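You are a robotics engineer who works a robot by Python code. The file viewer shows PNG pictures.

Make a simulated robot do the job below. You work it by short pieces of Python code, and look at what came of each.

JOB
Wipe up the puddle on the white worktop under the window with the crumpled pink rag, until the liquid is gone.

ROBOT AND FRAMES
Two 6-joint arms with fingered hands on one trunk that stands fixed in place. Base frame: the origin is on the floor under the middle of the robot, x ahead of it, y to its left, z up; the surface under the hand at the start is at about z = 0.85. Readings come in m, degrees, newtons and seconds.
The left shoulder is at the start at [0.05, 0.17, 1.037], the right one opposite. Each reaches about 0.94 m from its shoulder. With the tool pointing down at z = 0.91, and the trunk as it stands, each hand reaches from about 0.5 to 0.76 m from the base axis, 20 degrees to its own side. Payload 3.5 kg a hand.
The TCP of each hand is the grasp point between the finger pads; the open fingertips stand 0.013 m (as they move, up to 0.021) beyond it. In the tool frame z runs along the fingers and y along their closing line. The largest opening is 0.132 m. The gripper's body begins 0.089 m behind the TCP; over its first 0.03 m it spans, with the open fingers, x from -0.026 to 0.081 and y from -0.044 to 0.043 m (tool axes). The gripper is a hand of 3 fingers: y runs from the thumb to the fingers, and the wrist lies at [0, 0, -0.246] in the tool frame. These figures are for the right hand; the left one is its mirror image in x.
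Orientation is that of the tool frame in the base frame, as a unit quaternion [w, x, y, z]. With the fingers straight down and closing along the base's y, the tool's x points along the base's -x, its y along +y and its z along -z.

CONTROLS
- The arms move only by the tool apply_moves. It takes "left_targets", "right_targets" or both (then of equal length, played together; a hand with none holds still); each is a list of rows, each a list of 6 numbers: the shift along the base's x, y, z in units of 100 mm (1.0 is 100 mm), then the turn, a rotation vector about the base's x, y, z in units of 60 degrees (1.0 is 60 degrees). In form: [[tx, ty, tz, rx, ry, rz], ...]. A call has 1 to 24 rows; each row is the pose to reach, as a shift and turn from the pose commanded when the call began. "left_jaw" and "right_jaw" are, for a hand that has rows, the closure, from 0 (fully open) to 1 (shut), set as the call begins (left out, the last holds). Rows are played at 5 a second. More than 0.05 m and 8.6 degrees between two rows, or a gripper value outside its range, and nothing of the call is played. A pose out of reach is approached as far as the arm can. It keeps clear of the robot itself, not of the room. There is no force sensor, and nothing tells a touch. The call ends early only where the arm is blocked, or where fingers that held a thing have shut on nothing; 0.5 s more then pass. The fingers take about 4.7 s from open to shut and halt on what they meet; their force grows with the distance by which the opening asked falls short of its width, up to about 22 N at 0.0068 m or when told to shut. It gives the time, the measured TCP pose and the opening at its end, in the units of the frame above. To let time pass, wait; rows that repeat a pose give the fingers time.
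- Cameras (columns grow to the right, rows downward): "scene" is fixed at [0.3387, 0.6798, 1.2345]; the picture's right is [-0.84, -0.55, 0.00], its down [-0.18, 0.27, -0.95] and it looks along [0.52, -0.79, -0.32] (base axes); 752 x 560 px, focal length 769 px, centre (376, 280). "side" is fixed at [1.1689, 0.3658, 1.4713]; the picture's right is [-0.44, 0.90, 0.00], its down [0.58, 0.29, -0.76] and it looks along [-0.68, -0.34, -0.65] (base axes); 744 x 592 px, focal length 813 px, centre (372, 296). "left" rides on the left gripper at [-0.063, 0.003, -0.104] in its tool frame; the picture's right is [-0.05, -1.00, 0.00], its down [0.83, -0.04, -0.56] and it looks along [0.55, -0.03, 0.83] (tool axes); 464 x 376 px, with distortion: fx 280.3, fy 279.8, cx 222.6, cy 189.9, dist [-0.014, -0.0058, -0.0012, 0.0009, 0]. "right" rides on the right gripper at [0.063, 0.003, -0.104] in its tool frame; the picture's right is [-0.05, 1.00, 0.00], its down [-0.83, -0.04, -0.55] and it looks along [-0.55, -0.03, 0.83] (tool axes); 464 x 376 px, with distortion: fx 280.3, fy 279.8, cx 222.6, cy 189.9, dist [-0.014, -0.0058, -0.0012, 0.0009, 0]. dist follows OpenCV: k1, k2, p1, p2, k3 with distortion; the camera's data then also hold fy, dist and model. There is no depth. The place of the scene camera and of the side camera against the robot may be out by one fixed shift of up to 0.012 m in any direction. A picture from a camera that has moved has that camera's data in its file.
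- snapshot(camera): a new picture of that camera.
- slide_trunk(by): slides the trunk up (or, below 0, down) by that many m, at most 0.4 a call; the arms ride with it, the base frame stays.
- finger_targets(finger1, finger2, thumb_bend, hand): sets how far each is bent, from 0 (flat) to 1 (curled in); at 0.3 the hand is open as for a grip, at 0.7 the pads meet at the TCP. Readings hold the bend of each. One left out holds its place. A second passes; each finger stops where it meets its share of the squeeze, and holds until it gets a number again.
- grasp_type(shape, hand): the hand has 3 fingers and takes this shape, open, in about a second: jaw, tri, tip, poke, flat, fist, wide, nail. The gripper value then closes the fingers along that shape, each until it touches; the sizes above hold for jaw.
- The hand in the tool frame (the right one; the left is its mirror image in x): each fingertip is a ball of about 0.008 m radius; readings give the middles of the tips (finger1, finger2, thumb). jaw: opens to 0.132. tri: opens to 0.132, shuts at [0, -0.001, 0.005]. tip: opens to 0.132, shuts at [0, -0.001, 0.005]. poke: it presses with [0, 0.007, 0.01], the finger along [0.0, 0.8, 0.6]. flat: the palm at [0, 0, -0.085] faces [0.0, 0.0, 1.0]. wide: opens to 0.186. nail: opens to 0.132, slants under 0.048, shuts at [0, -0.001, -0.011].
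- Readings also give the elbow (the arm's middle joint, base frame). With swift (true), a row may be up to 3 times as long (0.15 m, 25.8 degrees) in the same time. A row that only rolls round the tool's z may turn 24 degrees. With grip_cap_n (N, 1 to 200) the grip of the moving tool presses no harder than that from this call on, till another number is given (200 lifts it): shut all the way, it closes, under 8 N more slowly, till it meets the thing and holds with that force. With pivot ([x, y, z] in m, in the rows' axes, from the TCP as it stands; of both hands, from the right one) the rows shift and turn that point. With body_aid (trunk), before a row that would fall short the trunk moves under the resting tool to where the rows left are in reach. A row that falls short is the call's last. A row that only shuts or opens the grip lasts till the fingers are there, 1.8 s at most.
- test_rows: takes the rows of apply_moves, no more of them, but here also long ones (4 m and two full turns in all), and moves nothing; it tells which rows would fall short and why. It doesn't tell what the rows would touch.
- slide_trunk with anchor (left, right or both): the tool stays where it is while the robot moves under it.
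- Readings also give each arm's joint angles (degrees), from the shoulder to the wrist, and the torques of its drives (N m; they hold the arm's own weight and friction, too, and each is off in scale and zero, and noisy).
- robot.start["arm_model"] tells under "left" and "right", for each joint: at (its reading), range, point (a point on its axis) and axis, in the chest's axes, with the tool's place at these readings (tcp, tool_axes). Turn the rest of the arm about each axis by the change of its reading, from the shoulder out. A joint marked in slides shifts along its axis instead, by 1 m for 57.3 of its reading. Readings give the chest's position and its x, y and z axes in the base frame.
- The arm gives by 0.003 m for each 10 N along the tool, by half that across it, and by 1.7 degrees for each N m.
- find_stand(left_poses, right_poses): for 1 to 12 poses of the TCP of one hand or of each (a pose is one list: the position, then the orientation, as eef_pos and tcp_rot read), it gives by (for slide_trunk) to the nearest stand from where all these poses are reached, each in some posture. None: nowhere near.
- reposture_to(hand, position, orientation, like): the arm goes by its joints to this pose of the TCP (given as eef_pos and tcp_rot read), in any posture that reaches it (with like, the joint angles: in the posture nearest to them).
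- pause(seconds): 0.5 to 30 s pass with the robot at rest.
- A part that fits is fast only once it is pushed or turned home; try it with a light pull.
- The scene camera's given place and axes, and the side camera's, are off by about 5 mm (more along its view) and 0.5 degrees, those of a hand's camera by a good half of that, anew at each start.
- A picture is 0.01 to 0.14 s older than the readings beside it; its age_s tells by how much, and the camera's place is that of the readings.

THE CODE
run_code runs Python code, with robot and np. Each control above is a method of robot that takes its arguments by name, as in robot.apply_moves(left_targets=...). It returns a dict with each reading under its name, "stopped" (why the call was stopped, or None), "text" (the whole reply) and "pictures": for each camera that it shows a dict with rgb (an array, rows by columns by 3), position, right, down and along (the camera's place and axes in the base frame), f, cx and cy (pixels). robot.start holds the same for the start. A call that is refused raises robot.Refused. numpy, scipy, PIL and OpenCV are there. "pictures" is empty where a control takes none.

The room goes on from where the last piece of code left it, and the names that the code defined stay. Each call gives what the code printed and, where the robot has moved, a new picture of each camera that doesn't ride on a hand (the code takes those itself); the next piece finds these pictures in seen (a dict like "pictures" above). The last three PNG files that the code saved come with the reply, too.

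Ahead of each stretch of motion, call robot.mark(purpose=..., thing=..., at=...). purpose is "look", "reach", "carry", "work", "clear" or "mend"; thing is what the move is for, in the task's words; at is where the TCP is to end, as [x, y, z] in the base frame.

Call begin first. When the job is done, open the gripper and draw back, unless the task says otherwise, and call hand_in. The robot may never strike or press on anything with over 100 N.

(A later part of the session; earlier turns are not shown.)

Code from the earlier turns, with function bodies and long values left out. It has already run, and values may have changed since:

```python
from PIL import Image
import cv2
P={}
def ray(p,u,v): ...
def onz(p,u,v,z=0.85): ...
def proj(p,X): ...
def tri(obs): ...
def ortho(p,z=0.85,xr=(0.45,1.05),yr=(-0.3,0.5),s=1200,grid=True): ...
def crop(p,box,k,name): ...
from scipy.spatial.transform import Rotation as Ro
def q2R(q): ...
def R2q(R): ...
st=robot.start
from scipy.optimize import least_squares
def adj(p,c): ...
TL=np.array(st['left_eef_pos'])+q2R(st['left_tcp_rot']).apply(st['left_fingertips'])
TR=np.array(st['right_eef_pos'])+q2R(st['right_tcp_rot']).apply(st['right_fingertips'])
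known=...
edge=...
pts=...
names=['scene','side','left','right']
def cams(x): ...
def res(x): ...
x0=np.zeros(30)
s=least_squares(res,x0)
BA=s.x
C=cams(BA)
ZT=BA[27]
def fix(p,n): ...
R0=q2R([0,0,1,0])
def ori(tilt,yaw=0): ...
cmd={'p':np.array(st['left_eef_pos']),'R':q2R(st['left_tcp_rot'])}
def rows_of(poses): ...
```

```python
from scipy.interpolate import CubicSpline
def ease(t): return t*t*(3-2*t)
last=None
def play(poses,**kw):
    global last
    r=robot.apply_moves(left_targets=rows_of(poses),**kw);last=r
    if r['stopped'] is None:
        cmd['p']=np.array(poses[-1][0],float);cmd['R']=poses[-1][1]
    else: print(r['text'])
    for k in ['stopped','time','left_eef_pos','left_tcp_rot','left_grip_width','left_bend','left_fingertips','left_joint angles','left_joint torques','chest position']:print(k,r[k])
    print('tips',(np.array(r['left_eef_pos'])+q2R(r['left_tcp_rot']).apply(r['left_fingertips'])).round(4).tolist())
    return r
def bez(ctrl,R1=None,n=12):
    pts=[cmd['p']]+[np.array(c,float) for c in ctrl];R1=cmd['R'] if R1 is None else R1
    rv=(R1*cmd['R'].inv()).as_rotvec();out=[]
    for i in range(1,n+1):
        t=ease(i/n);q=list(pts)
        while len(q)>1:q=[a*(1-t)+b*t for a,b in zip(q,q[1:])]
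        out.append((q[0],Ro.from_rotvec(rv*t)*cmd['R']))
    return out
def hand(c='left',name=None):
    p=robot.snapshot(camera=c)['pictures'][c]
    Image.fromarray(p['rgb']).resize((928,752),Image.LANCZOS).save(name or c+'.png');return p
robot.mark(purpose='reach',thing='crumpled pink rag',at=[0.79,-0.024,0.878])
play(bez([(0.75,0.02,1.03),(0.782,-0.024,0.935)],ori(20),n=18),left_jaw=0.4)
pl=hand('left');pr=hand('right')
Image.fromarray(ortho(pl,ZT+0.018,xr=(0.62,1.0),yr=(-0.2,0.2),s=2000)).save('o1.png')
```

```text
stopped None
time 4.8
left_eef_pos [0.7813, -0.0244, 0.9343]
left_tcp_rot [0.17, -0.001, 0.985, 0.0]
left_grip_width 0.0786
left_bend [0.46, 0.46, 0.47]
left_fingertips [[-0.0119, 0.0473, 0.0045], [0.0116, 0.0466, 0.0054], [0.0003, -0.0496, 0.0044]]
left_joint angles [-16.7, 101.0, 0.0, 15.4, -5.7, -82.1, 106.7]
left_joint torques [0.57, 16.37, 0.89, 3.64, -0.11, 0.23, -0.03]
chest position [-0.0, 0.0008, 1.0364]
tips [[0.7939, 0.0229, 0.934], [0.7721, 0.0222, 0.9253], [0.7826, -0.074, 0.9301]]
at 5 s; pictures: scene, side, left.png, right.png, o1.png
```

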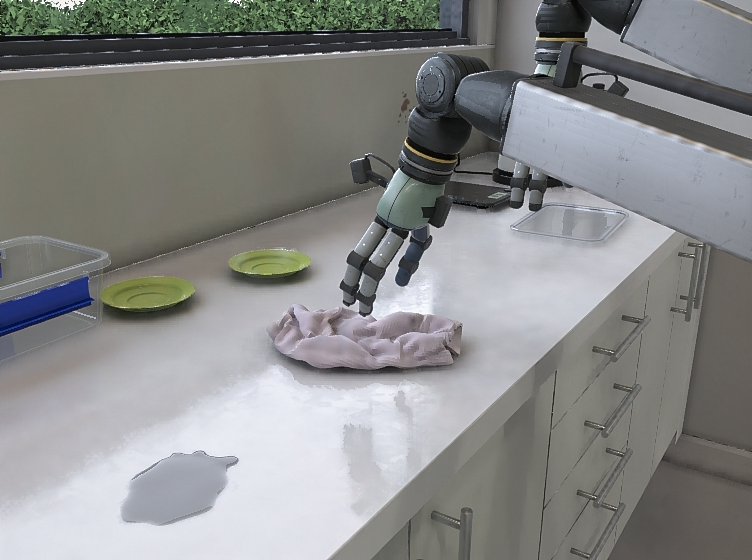

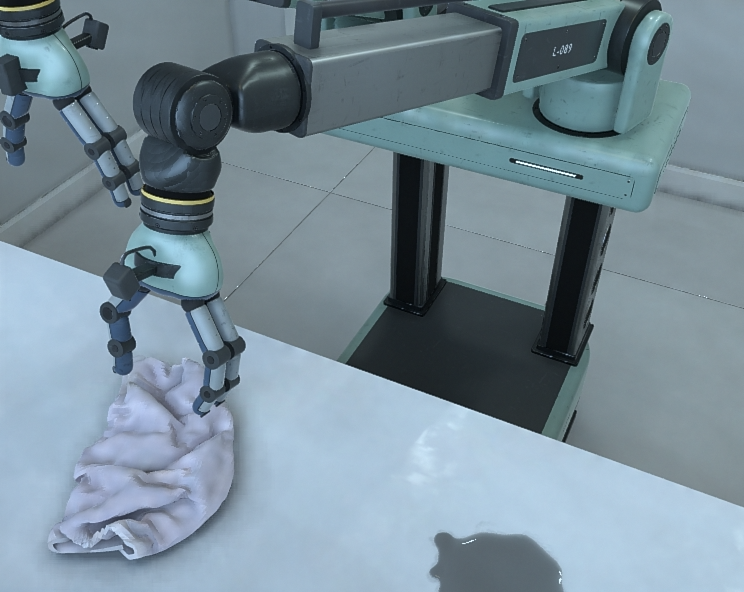

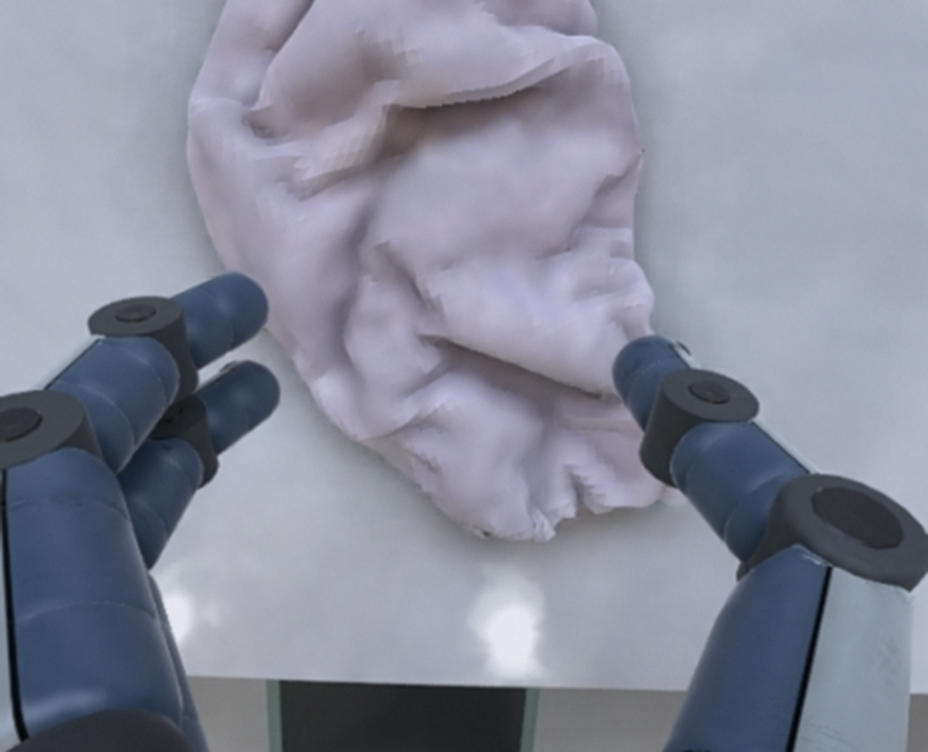

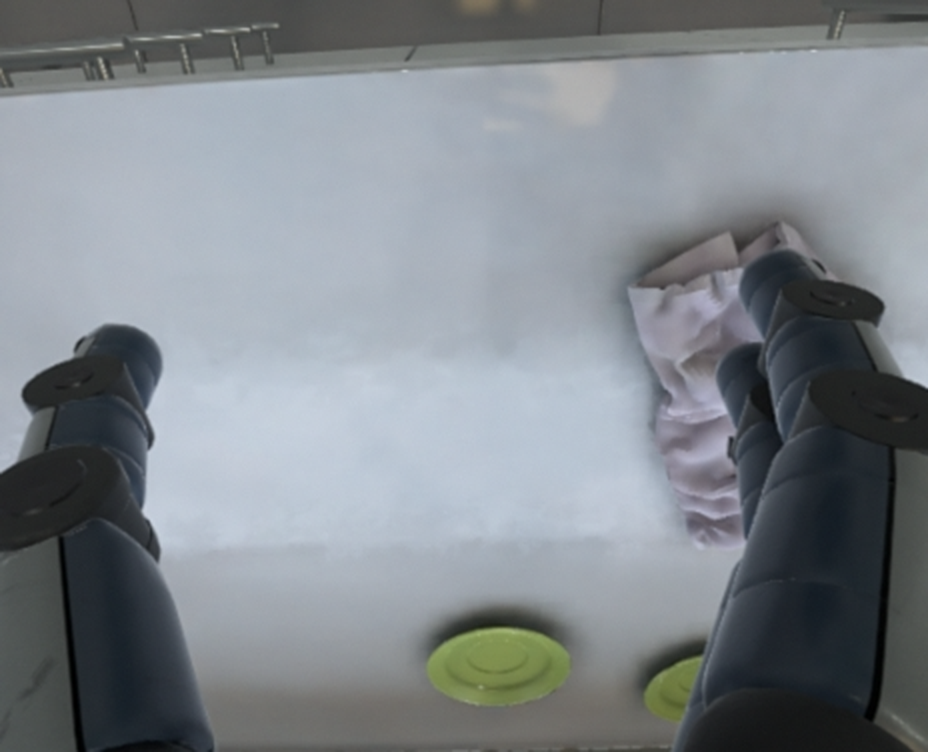

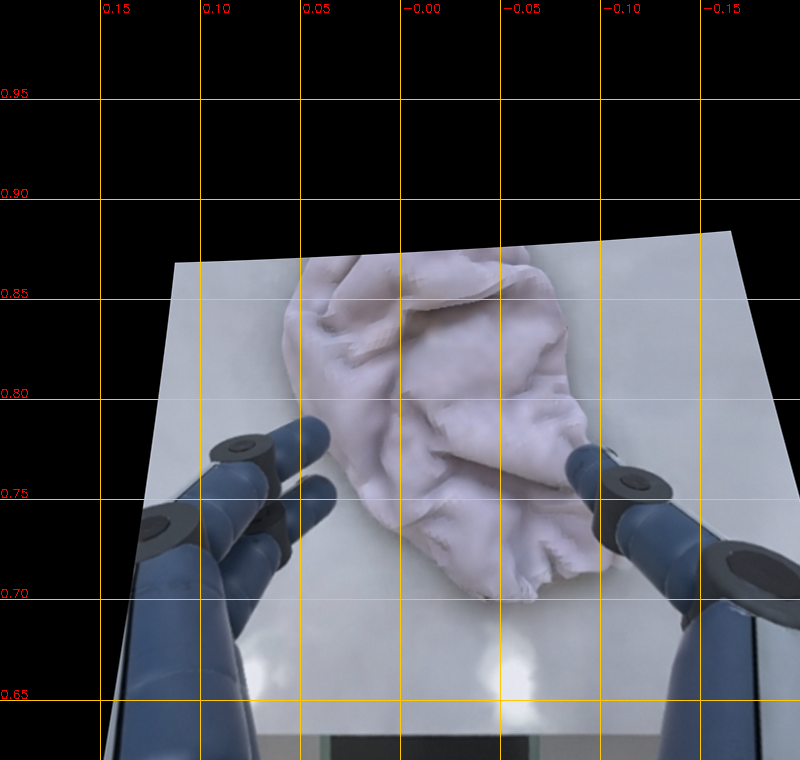

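```python
robot.mark(purpose='reach',thing='crumpled pink rag',at=[0.796,-0.021,0.876])
play(bez([(0.794,-0.022,0.90),(0.796,-0.021,0.876)],n=8))
pl=hand('left');pr=hand('right')
crop(robot.snapshot(camera='scene')['pictures']['scene'],(250,250,480,390),4,'c1.png')
```

```text
stopped None
time 6.8
left_eef_pos [0.7943, -0.0219, 0.8776]
left_tcp_rot [0.17, -0.001, 0.985, 0.0]
left_grip_width 0.0786
left_bend [0.46, 0.46, 0.47]
left_fingertips [[-0.0119, 0.0473, 0.0045], [0.0116, 0.0466, 0.0054], [0.0003, -0.0496, 0.0044]]
left_joint angles [-16.1, 96.1, 0.0, 15.6, -5.6, -77.2, 106.6]
left_joint torques [0.09, 16.02, 1.04, 1.01, -0.1, 0.39, 0.04]
chest position [-0.0, 0.0008, 1.0364]
tips [[0.8069, 0.0254, 0.8773], [0.7851, 0.0247, 0.8686], [0.7956, -0.0715, 0.8734]]
at 7 s; pictures: scene, side, left.png, right.png, c1.png
```

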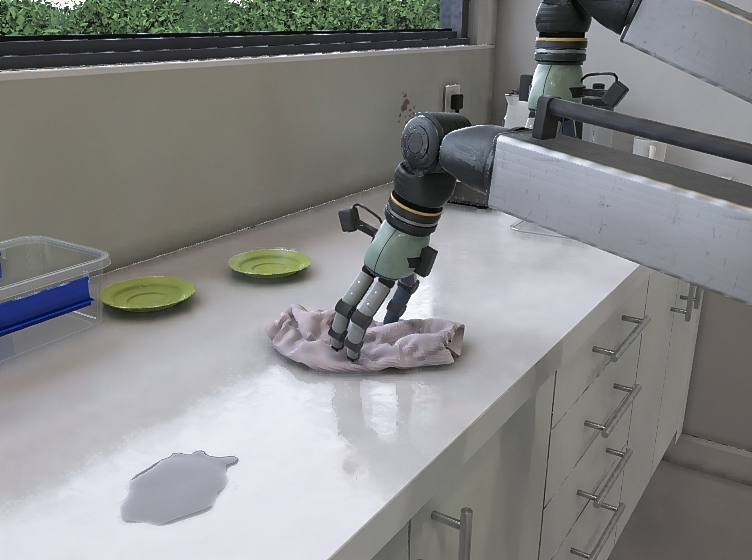

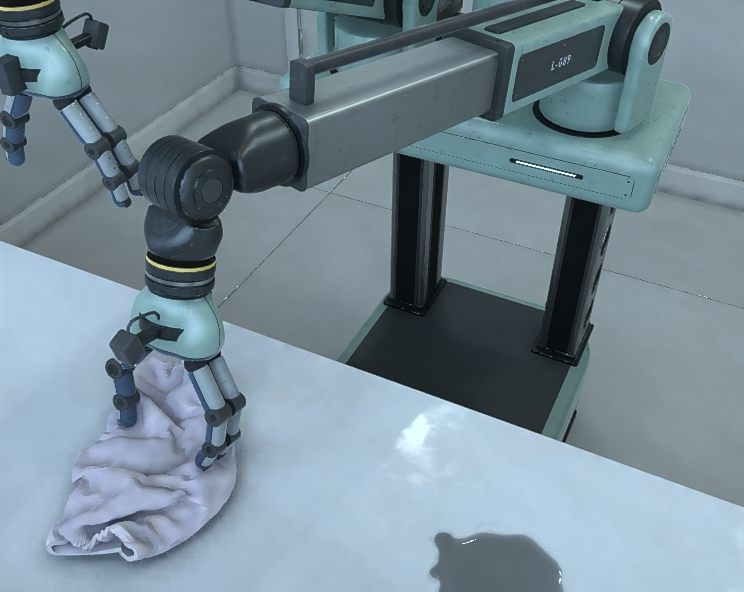

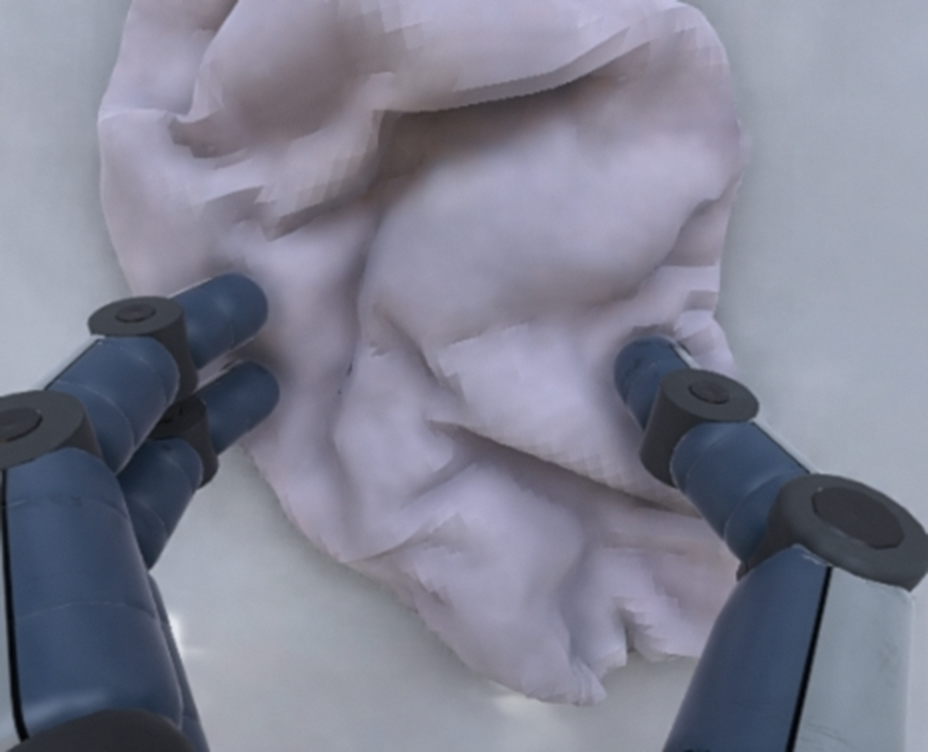

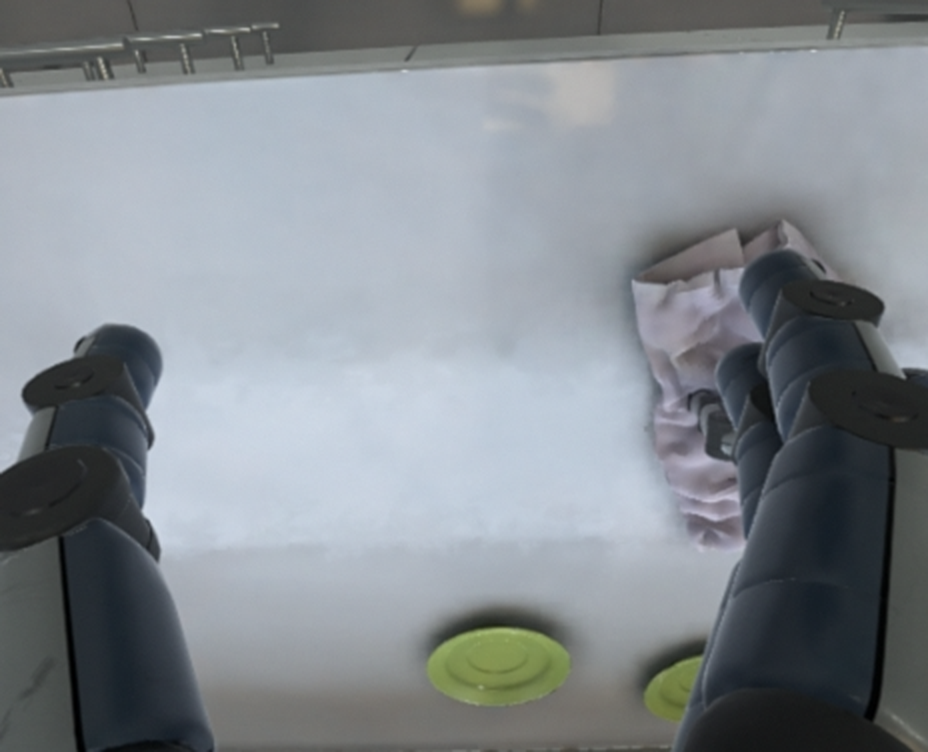

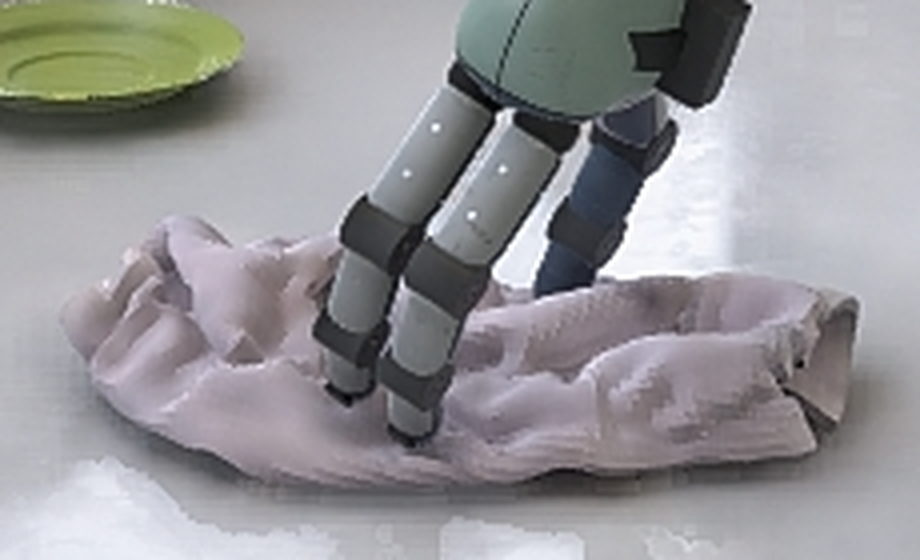

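```python
robot.mark(purpose='reach',thing='crumpled pink rag',at=[0.796,-0.021,0.872])
poses=[((0.796,-0.021,0.876-0.004*min(1,(i+1)/3)),cmd['R']) for i in range(11)]
play(poses,left_jaw=1.0)
def views(box=(250,250,480,390),k=4):
    global pl,ps,pd
    pl=hand('left')
    ps=robot.snapshot(camera='scene')['pictures']['scene'];crop(ps,box,k,'c1.png')
    pd=robot.snapshot(camera='side')['pictures']['side']
views();pr=hand('right')
```

```text
stopped None
time 9.6
left_eef_pos [0.7945, -0.0212, 0.8746]
left_tcp_rot [0.17, -0.001, 0.985, 0.001]
left_grip_width 0.0005
left_bend [0.7, 0.69, 0.69]
left_fingertips [[-0.0117, 0.0086, 0.0059], [0.012, 0.0092, 0.0059], [-0.0001, -0.0121, 0.0051]]
left_joint angles [-16.1, 95.7, 0.0, 15.6, -5.6, -76.9, 106.6]
left_joint torques [0.63, 16.53, 0.95, 1.47, -0.07, 0.2, 0.04]
chest position [-0.0, 0.0008, 1.0364]
tips [[0.8075, -0.0126, 0.873], [0.7852, -0.012, 0.865], [0.7963, -0.0333, 0.8698]]
at 10 s; pictures: scene, side, left.png, c1.png, right.png
```

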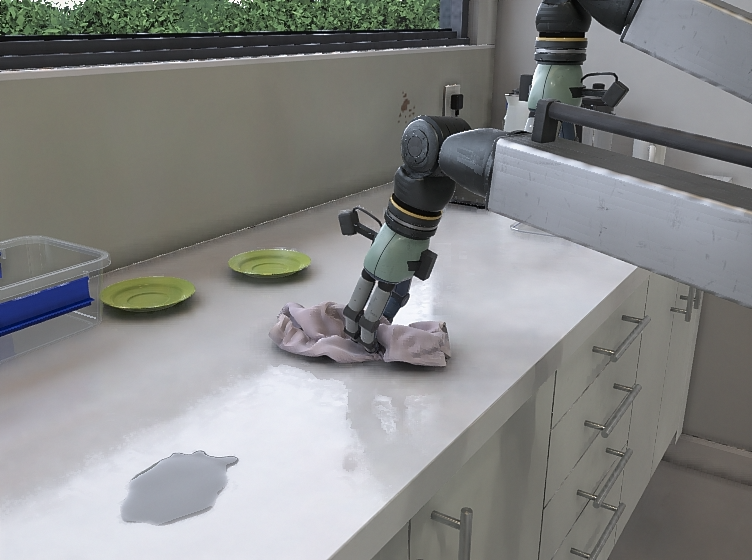

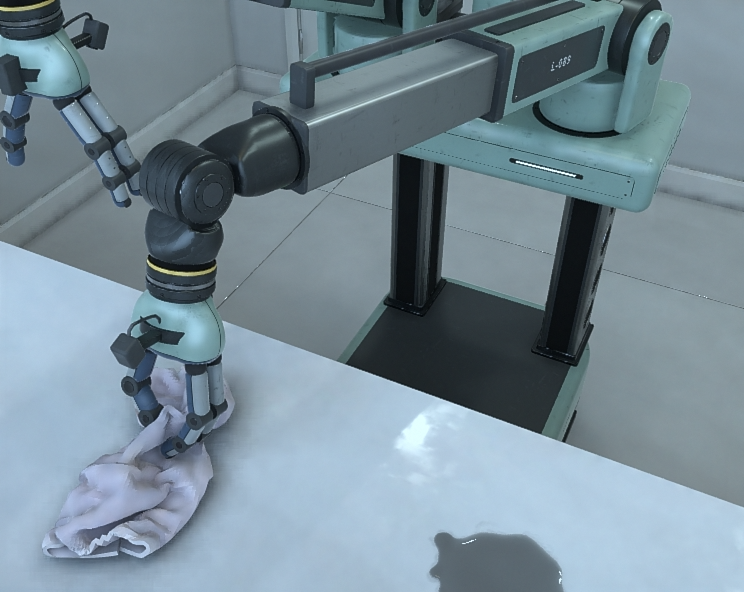

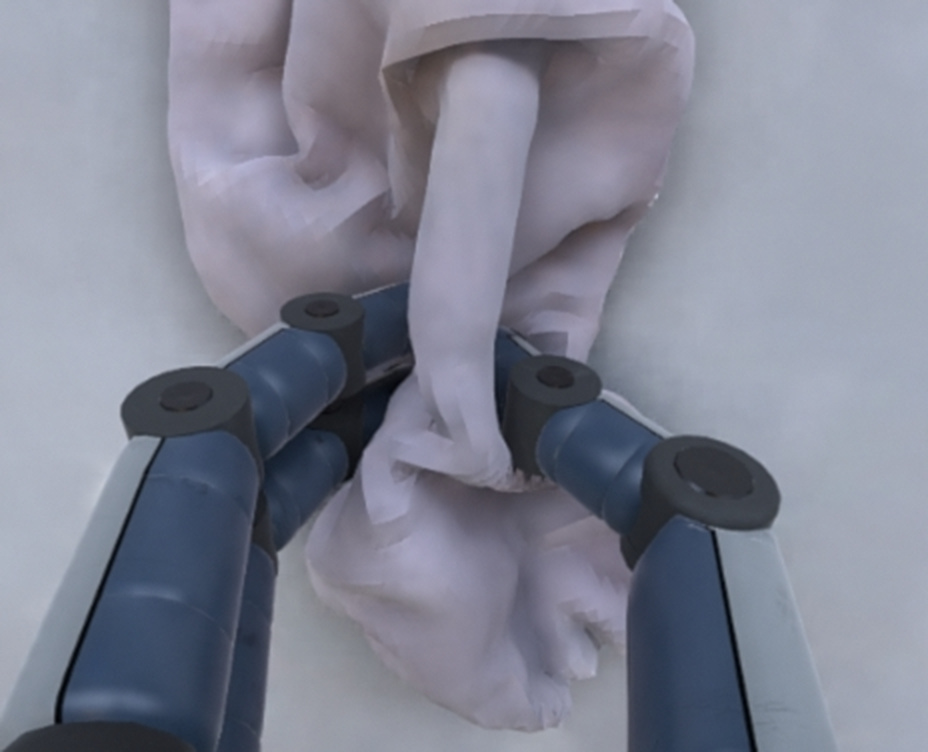

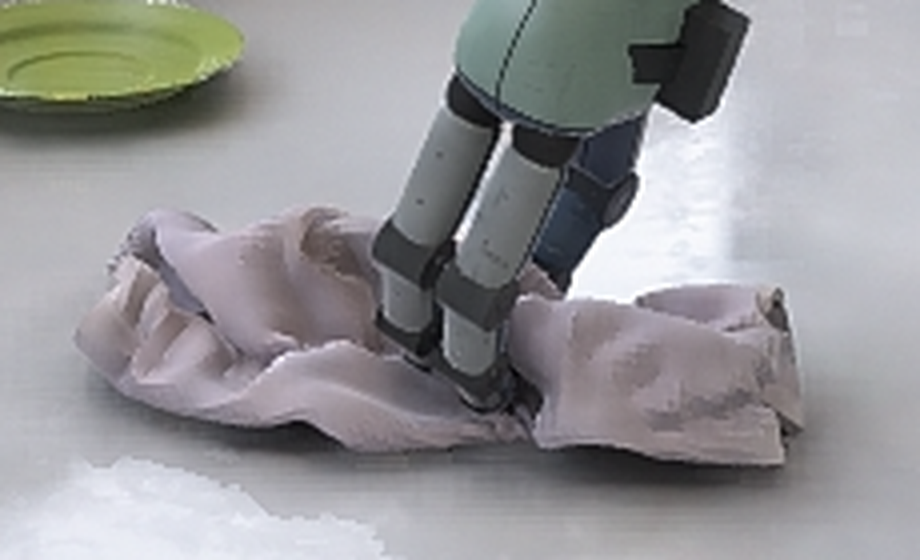

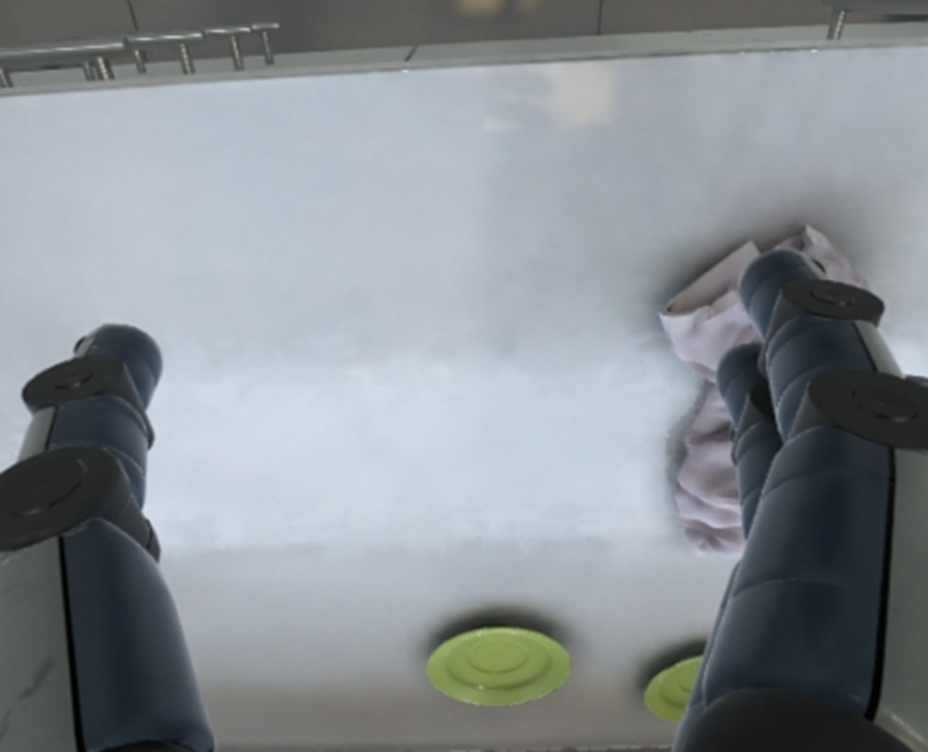

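```python
robot.mark(purpose='carry',thing='crumpled pink rag',at=[0.78,0.21,0.873])
play(bez([(0.796,-0.015,0.93),(0.788,0.08,0.935),(0.782,0.16,0.912)],n=12))
views((90,280,400,540),3)
```

```text
stopped None
time 12.7
left_eef_pos [0.78, 0.16, 0.9147]
left_tcp_rot [0.174, 0.0, 0.985, 0.002]
left_grip_width 0.0
left_bend [0.71, 0.71, 0.7]
left_fingertips [[-0.012, 0.0041, 0.0063], [0.0122, 0.0062, 0.0059], [-0.0006, -0.0104, 0.0051]]
left_joint angles [-1.0, 99.5, 0.0, 13.5, -0.6, -79.5, 91.0]
left_joint torques [0.38, 16.14, 0.83, 2.64, -0.09, 0.25, -0.05]
chest position [-0.0, 0.001, 1.0364]
tips [[0.7934, 0.1641, 0.9129], [0.7706, 0.1662, 0.905], [0.7823, 0.1496, 0.9101]]
at 13 s; pictures: scene, side, left.png, c1.png
```

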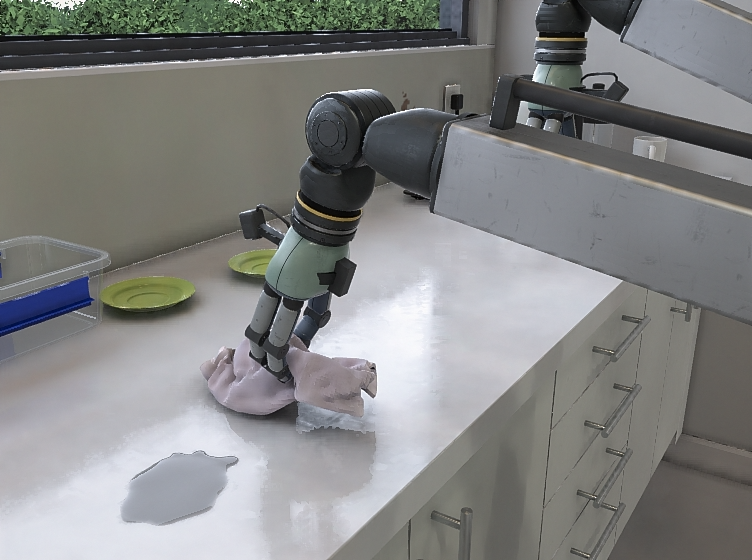

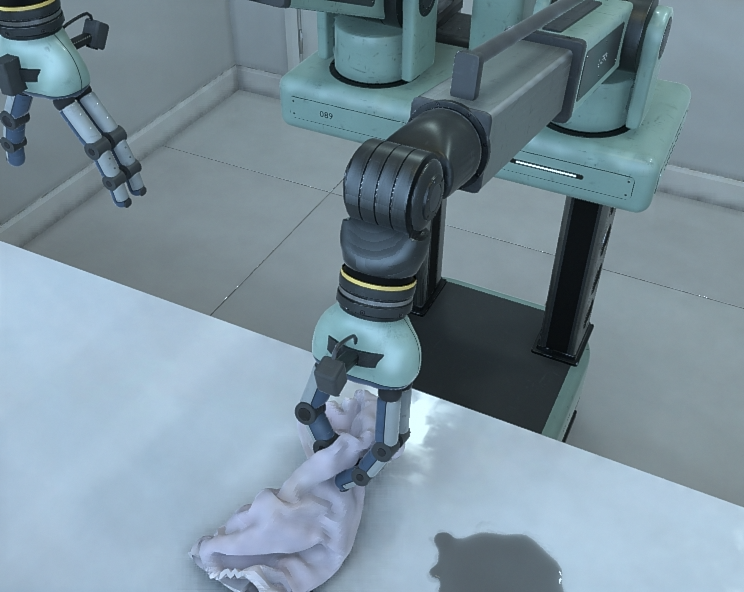

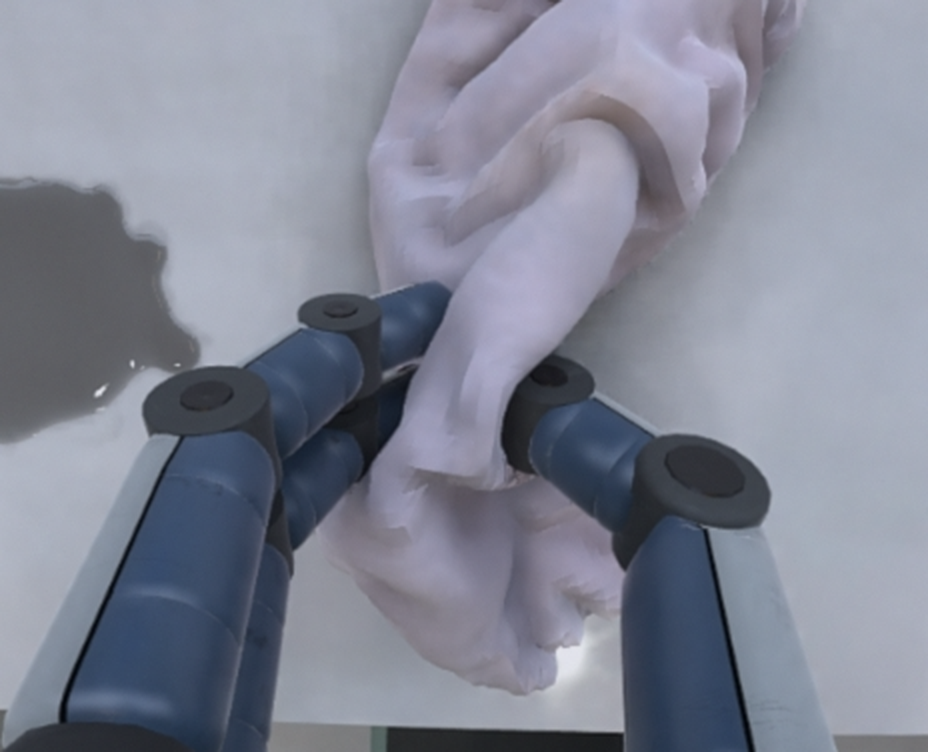

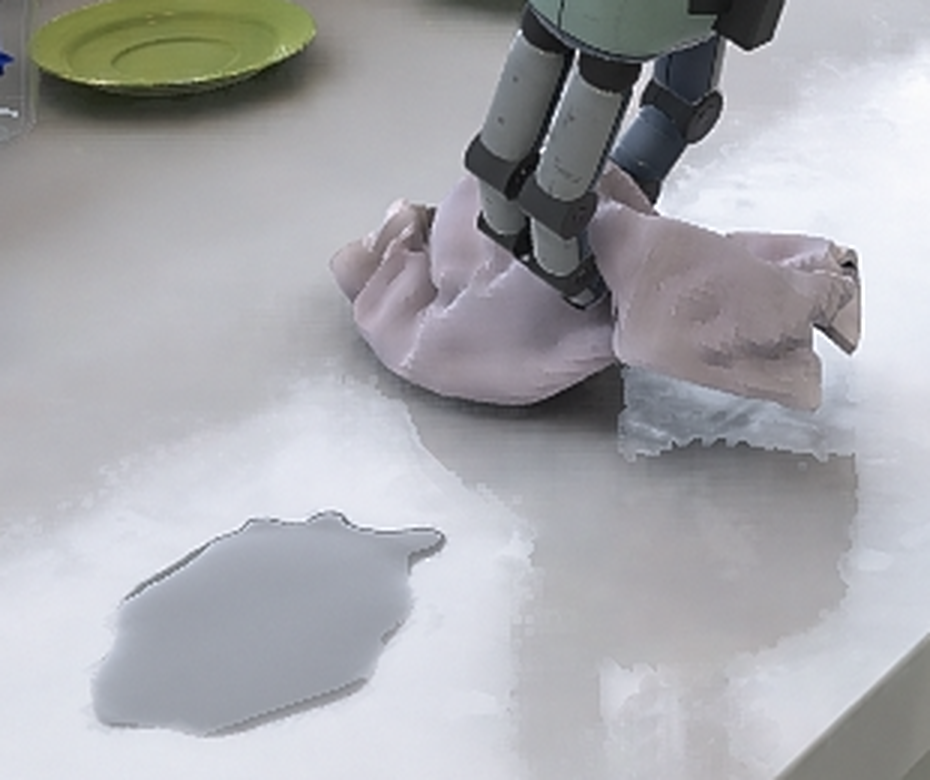

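```python
box=[onz(C['scene'],u,v,ZT).round(3) for u,v in [(100,325),(0,363),(148,312)]];print(box)
assert min(b[0] for b in box)>0.95
robot.mark(purpose='work',thing='puddle, with the pink rag',at=[0.772,0.385,0.872])
poses=bez([(0.774,0.18,0.875),(0.772,0.205,0.872)],n=5)[:4]
poses+=[((0.772,y,0.872),cmd['R']) for y in np.linspace(0.21,0.385,20)]
play(poses)
views((0,300,400,560),3)
```

```text
[array([1.139, 0.099, 0.851]), array([1.14 , 0.24 , 0.851]), array([1.123, 0.033, 0.851])]
stopped None
time 18.1
left_eef_pos [0.7717, 0.3862, 0.8726]
left_tcp_rot [0.174, 0.0, 0.985, 0.002]
left_grip_width 0.0
left_bend [0.71, 0.71, 0.7]
left_fingertips [[-0.012, 0.0041, 0.0063], [0.0122, 0.0062, 0.0059], [-0.0006, -0.0104, 0.0051]]
left_joint angles [18.7, 95.8, 0.0, 14.6, 6.3, -76.8, 70.9]
left_joint torques [1.46, 15.88, 0.96, 1.8, -0.25, 0.33, -0.02]
chest position [-0.0001, 0.0012, 1.0364]
tips [[0.7851, 0.3903, 0.8708], [0.7623, 0.3924, 0.8629], [0.774, 0.3758, 0.868]]
at 18 s; pictures: scene, side, left.png, c1.png
```

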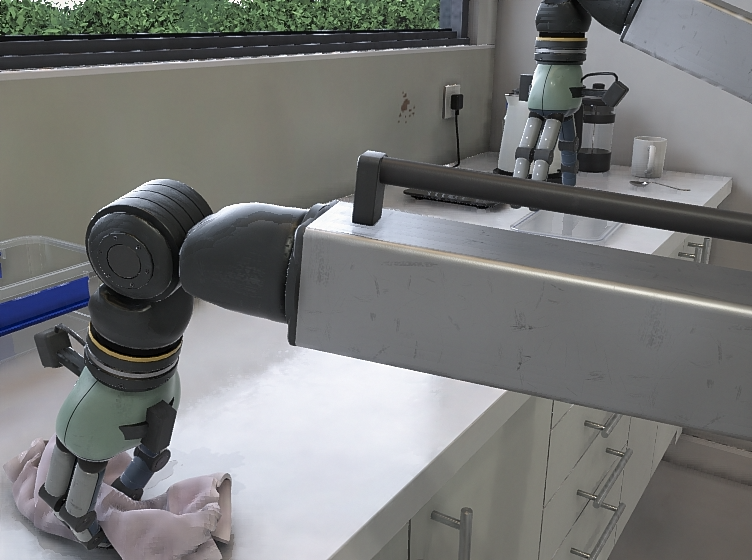

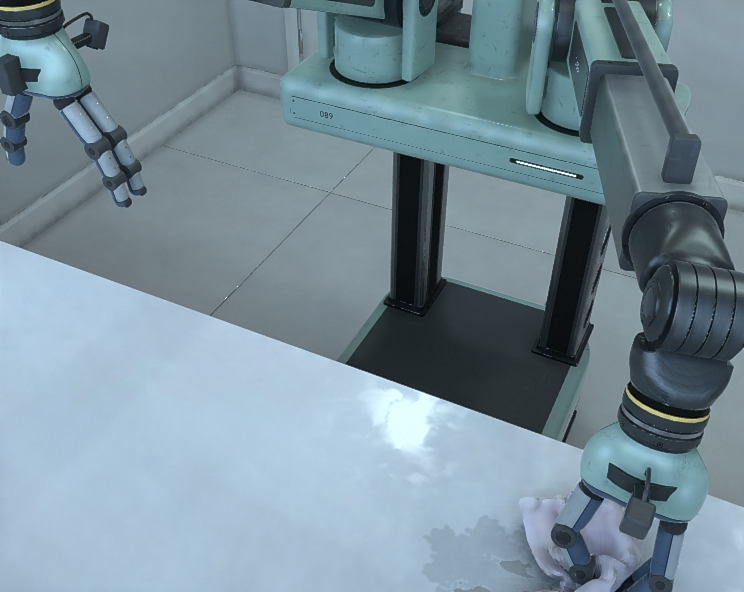

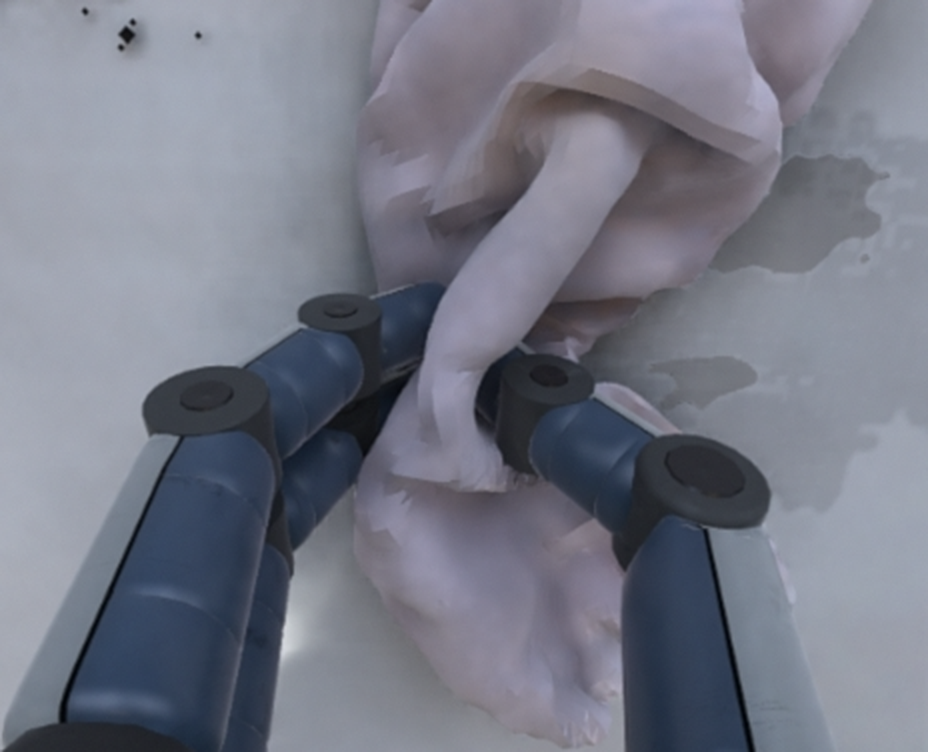

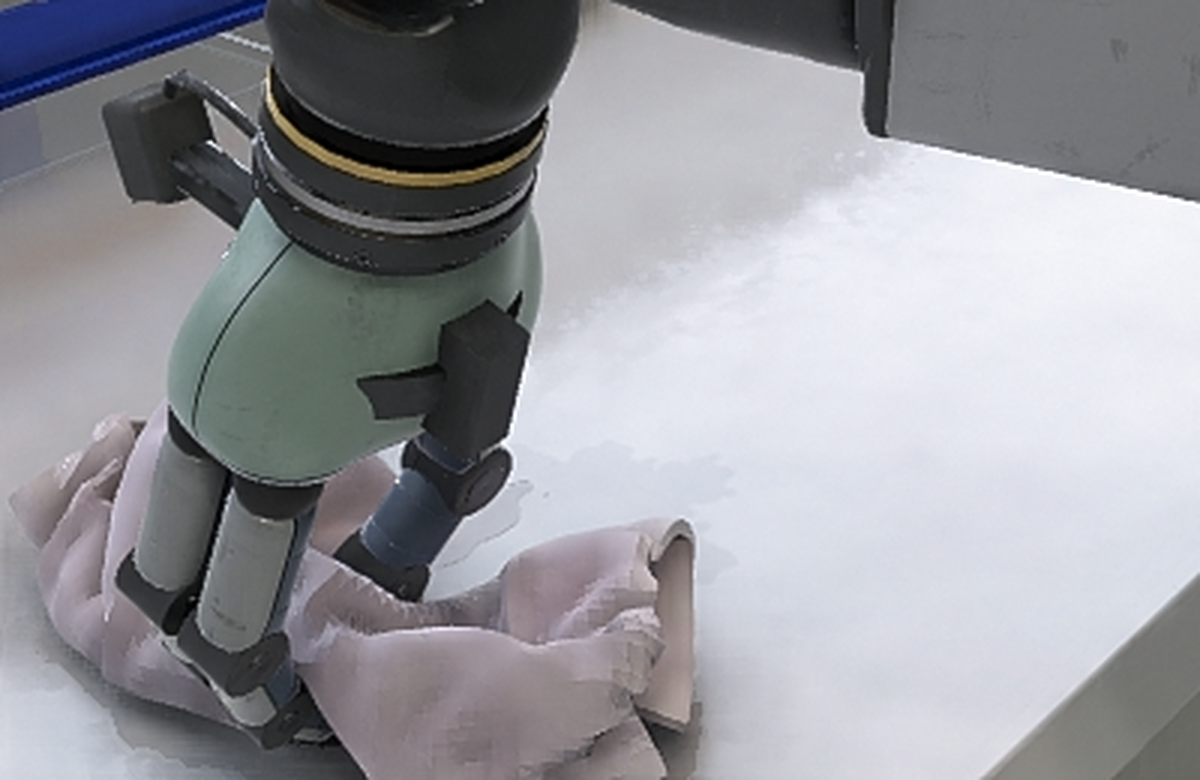

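```python
def enh(p,lo=2,hi=99.5,g=None):
    q=dict(p);a=p['rgb'].astype(float)
    l,h=g
    q['rgb']=np.clip((a-l)/(h-l)*255,0,255).astype(np.uint8);return q
def maps(yr=(0.15,0.5)):
    kw=dict(xr=(0.66,0.92),yr=yr,s=2600)
    Image.fromarray(ortho(enh(pl,g=(80,210)),ZT,**kw)).save('o1.png')
    Image.fromarray(ortho(enh(fix(pd,'side'),g=(90,230)),ZT,**kw)).save('o2.png')
    Image.fromarray(ortho(enh(fix(ps,'scene'),g=(140,255)),ZT,**kw)).save('o3.png')
maps()
```

```text
at 18 s; pictures: o1.png, o2.png, o3.png
```

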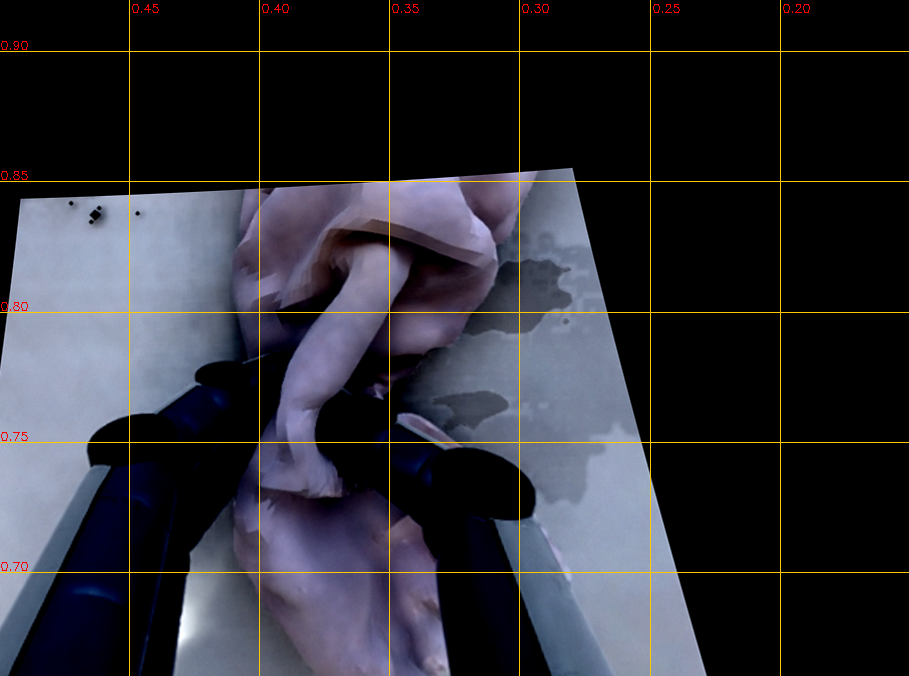

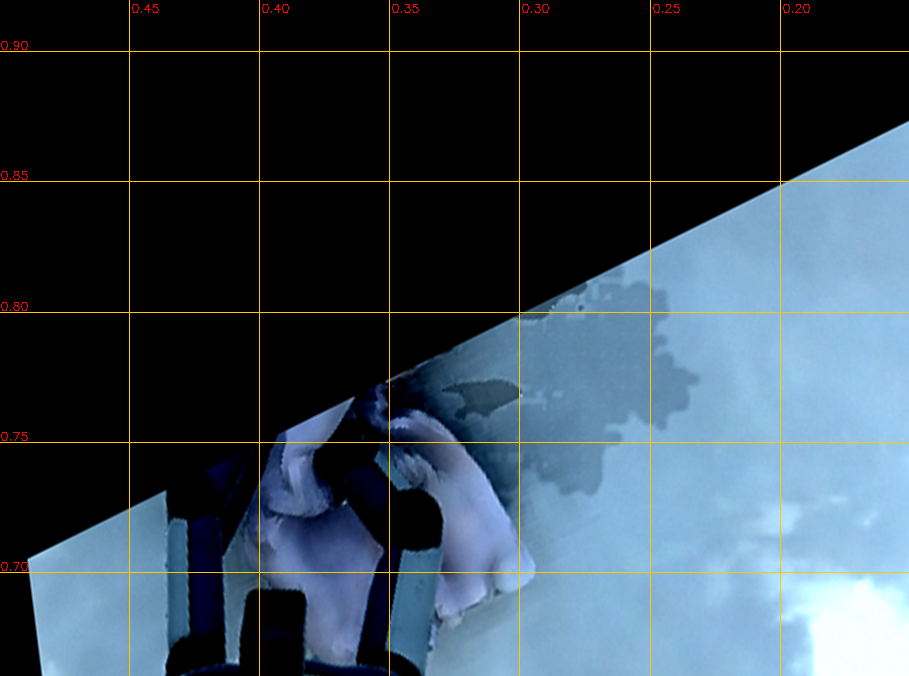

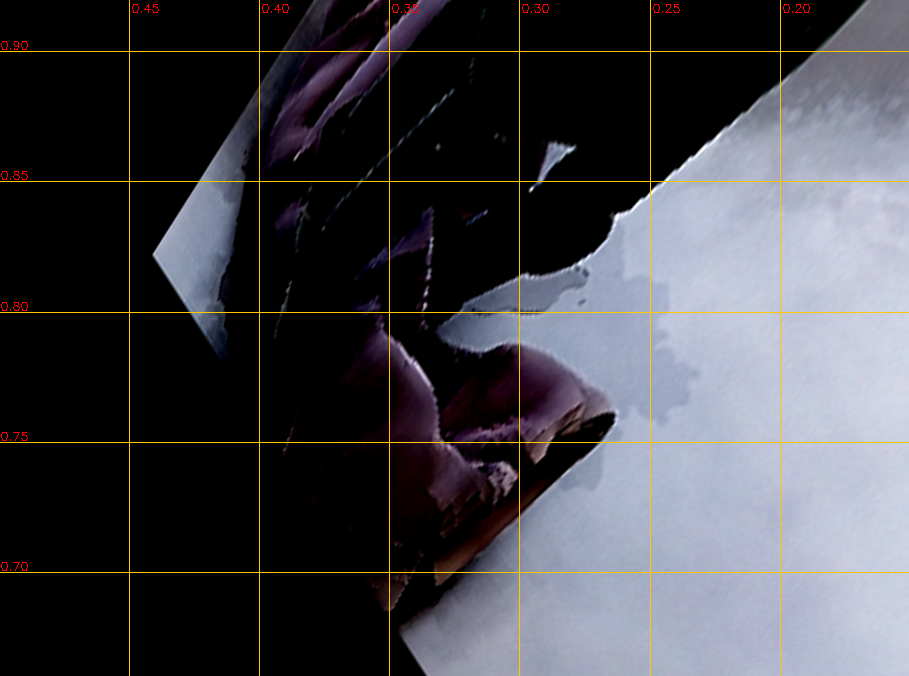

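```python
def path(wp,step,z,R1=None,turn=4):
    wp=np.array([cmd['p'][:2]]+list(wp),float)
    from scipy.interpolate import PchipInterpolator
    s=np.r_[0,np.cumsum(np.linalg.norm(np.diff(wp,axis=0),axis=1))]
    f=PchipInterpolator(s,wp);n=int(np.ceil(s[-1]/step))
    R1=cmd['R'] if R1 is None else R1;rv=(R1*cmd['R'].inv()).as_rotvec();out=[]
    for i in range(1,n+1):
        t=min(1,i/turn)
        out.append((np.r_[f(s[-1]*i/n),cmd['p'][2]+(z-cmd['p'][2])*t],Ro.from_rotvec(rv*t)*cmd['R']))
    return out
poses=path([(0.785,0.39),(0.797,0.37),(0.798,0.3),(0.798,0.22),(0.79,0.185)],0.0098,0.8705,ori(21.5))
print(len(poses));t=robot.test_rows(left_targets=rows_of(poses))['text'];print(t)
if 'every row' in t:
    robot.mark(purpose='work',thing='puddle, with the pink rag',at=list(poses[-1][0]))
    play(poses);views((0,300,400,560),3)
    Image.fromarray(ortho(enh(fix(ps,'scene'),g=(140,255)),ZT,xr=(0.66,0.92),yr=(0.15,0.5),s=2600)).save('o3.png')
```

```text
23
every row is in reach
left fingertips at the last pose, as now bent (base frame): [[0.802, 0.189, 0.87], [0.78, 0.191, 0.862], [0.791, 0.174, 0.867]]
stopped None
time 23.2
left_eef_pos [0.7892, 0.1849, 0.8725]
left_tcp_rot [0.186, 0.0, 0.983, 0.002]
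left_grip_width 0.0
left_bend [0.71, 0.71, 0.7]
left_fingertips [[-0.012, 0.0041, 0.0063], [0.0122, 0.0062, 0.0059], [-0.0006, -0.0104, 0.0051]]
left_joint angles [1.2, 95.8, 0.0, 13.3, 0.2, -74.4, 88.7]
left_joint torques [-0.87, 14.91, 0.25, 1.49, 0.25, 0.07, 0.06]
chest position [-0.0, 0.0011, 1.0364]
tips [[0.8027, 0.189, 0.871], [0.78, 0.1911, 0.8626], [0.7916, 0.1745, 0.8679]]
at 23 s; pictures: scene, side, left.png, c1.png, o3.png
```

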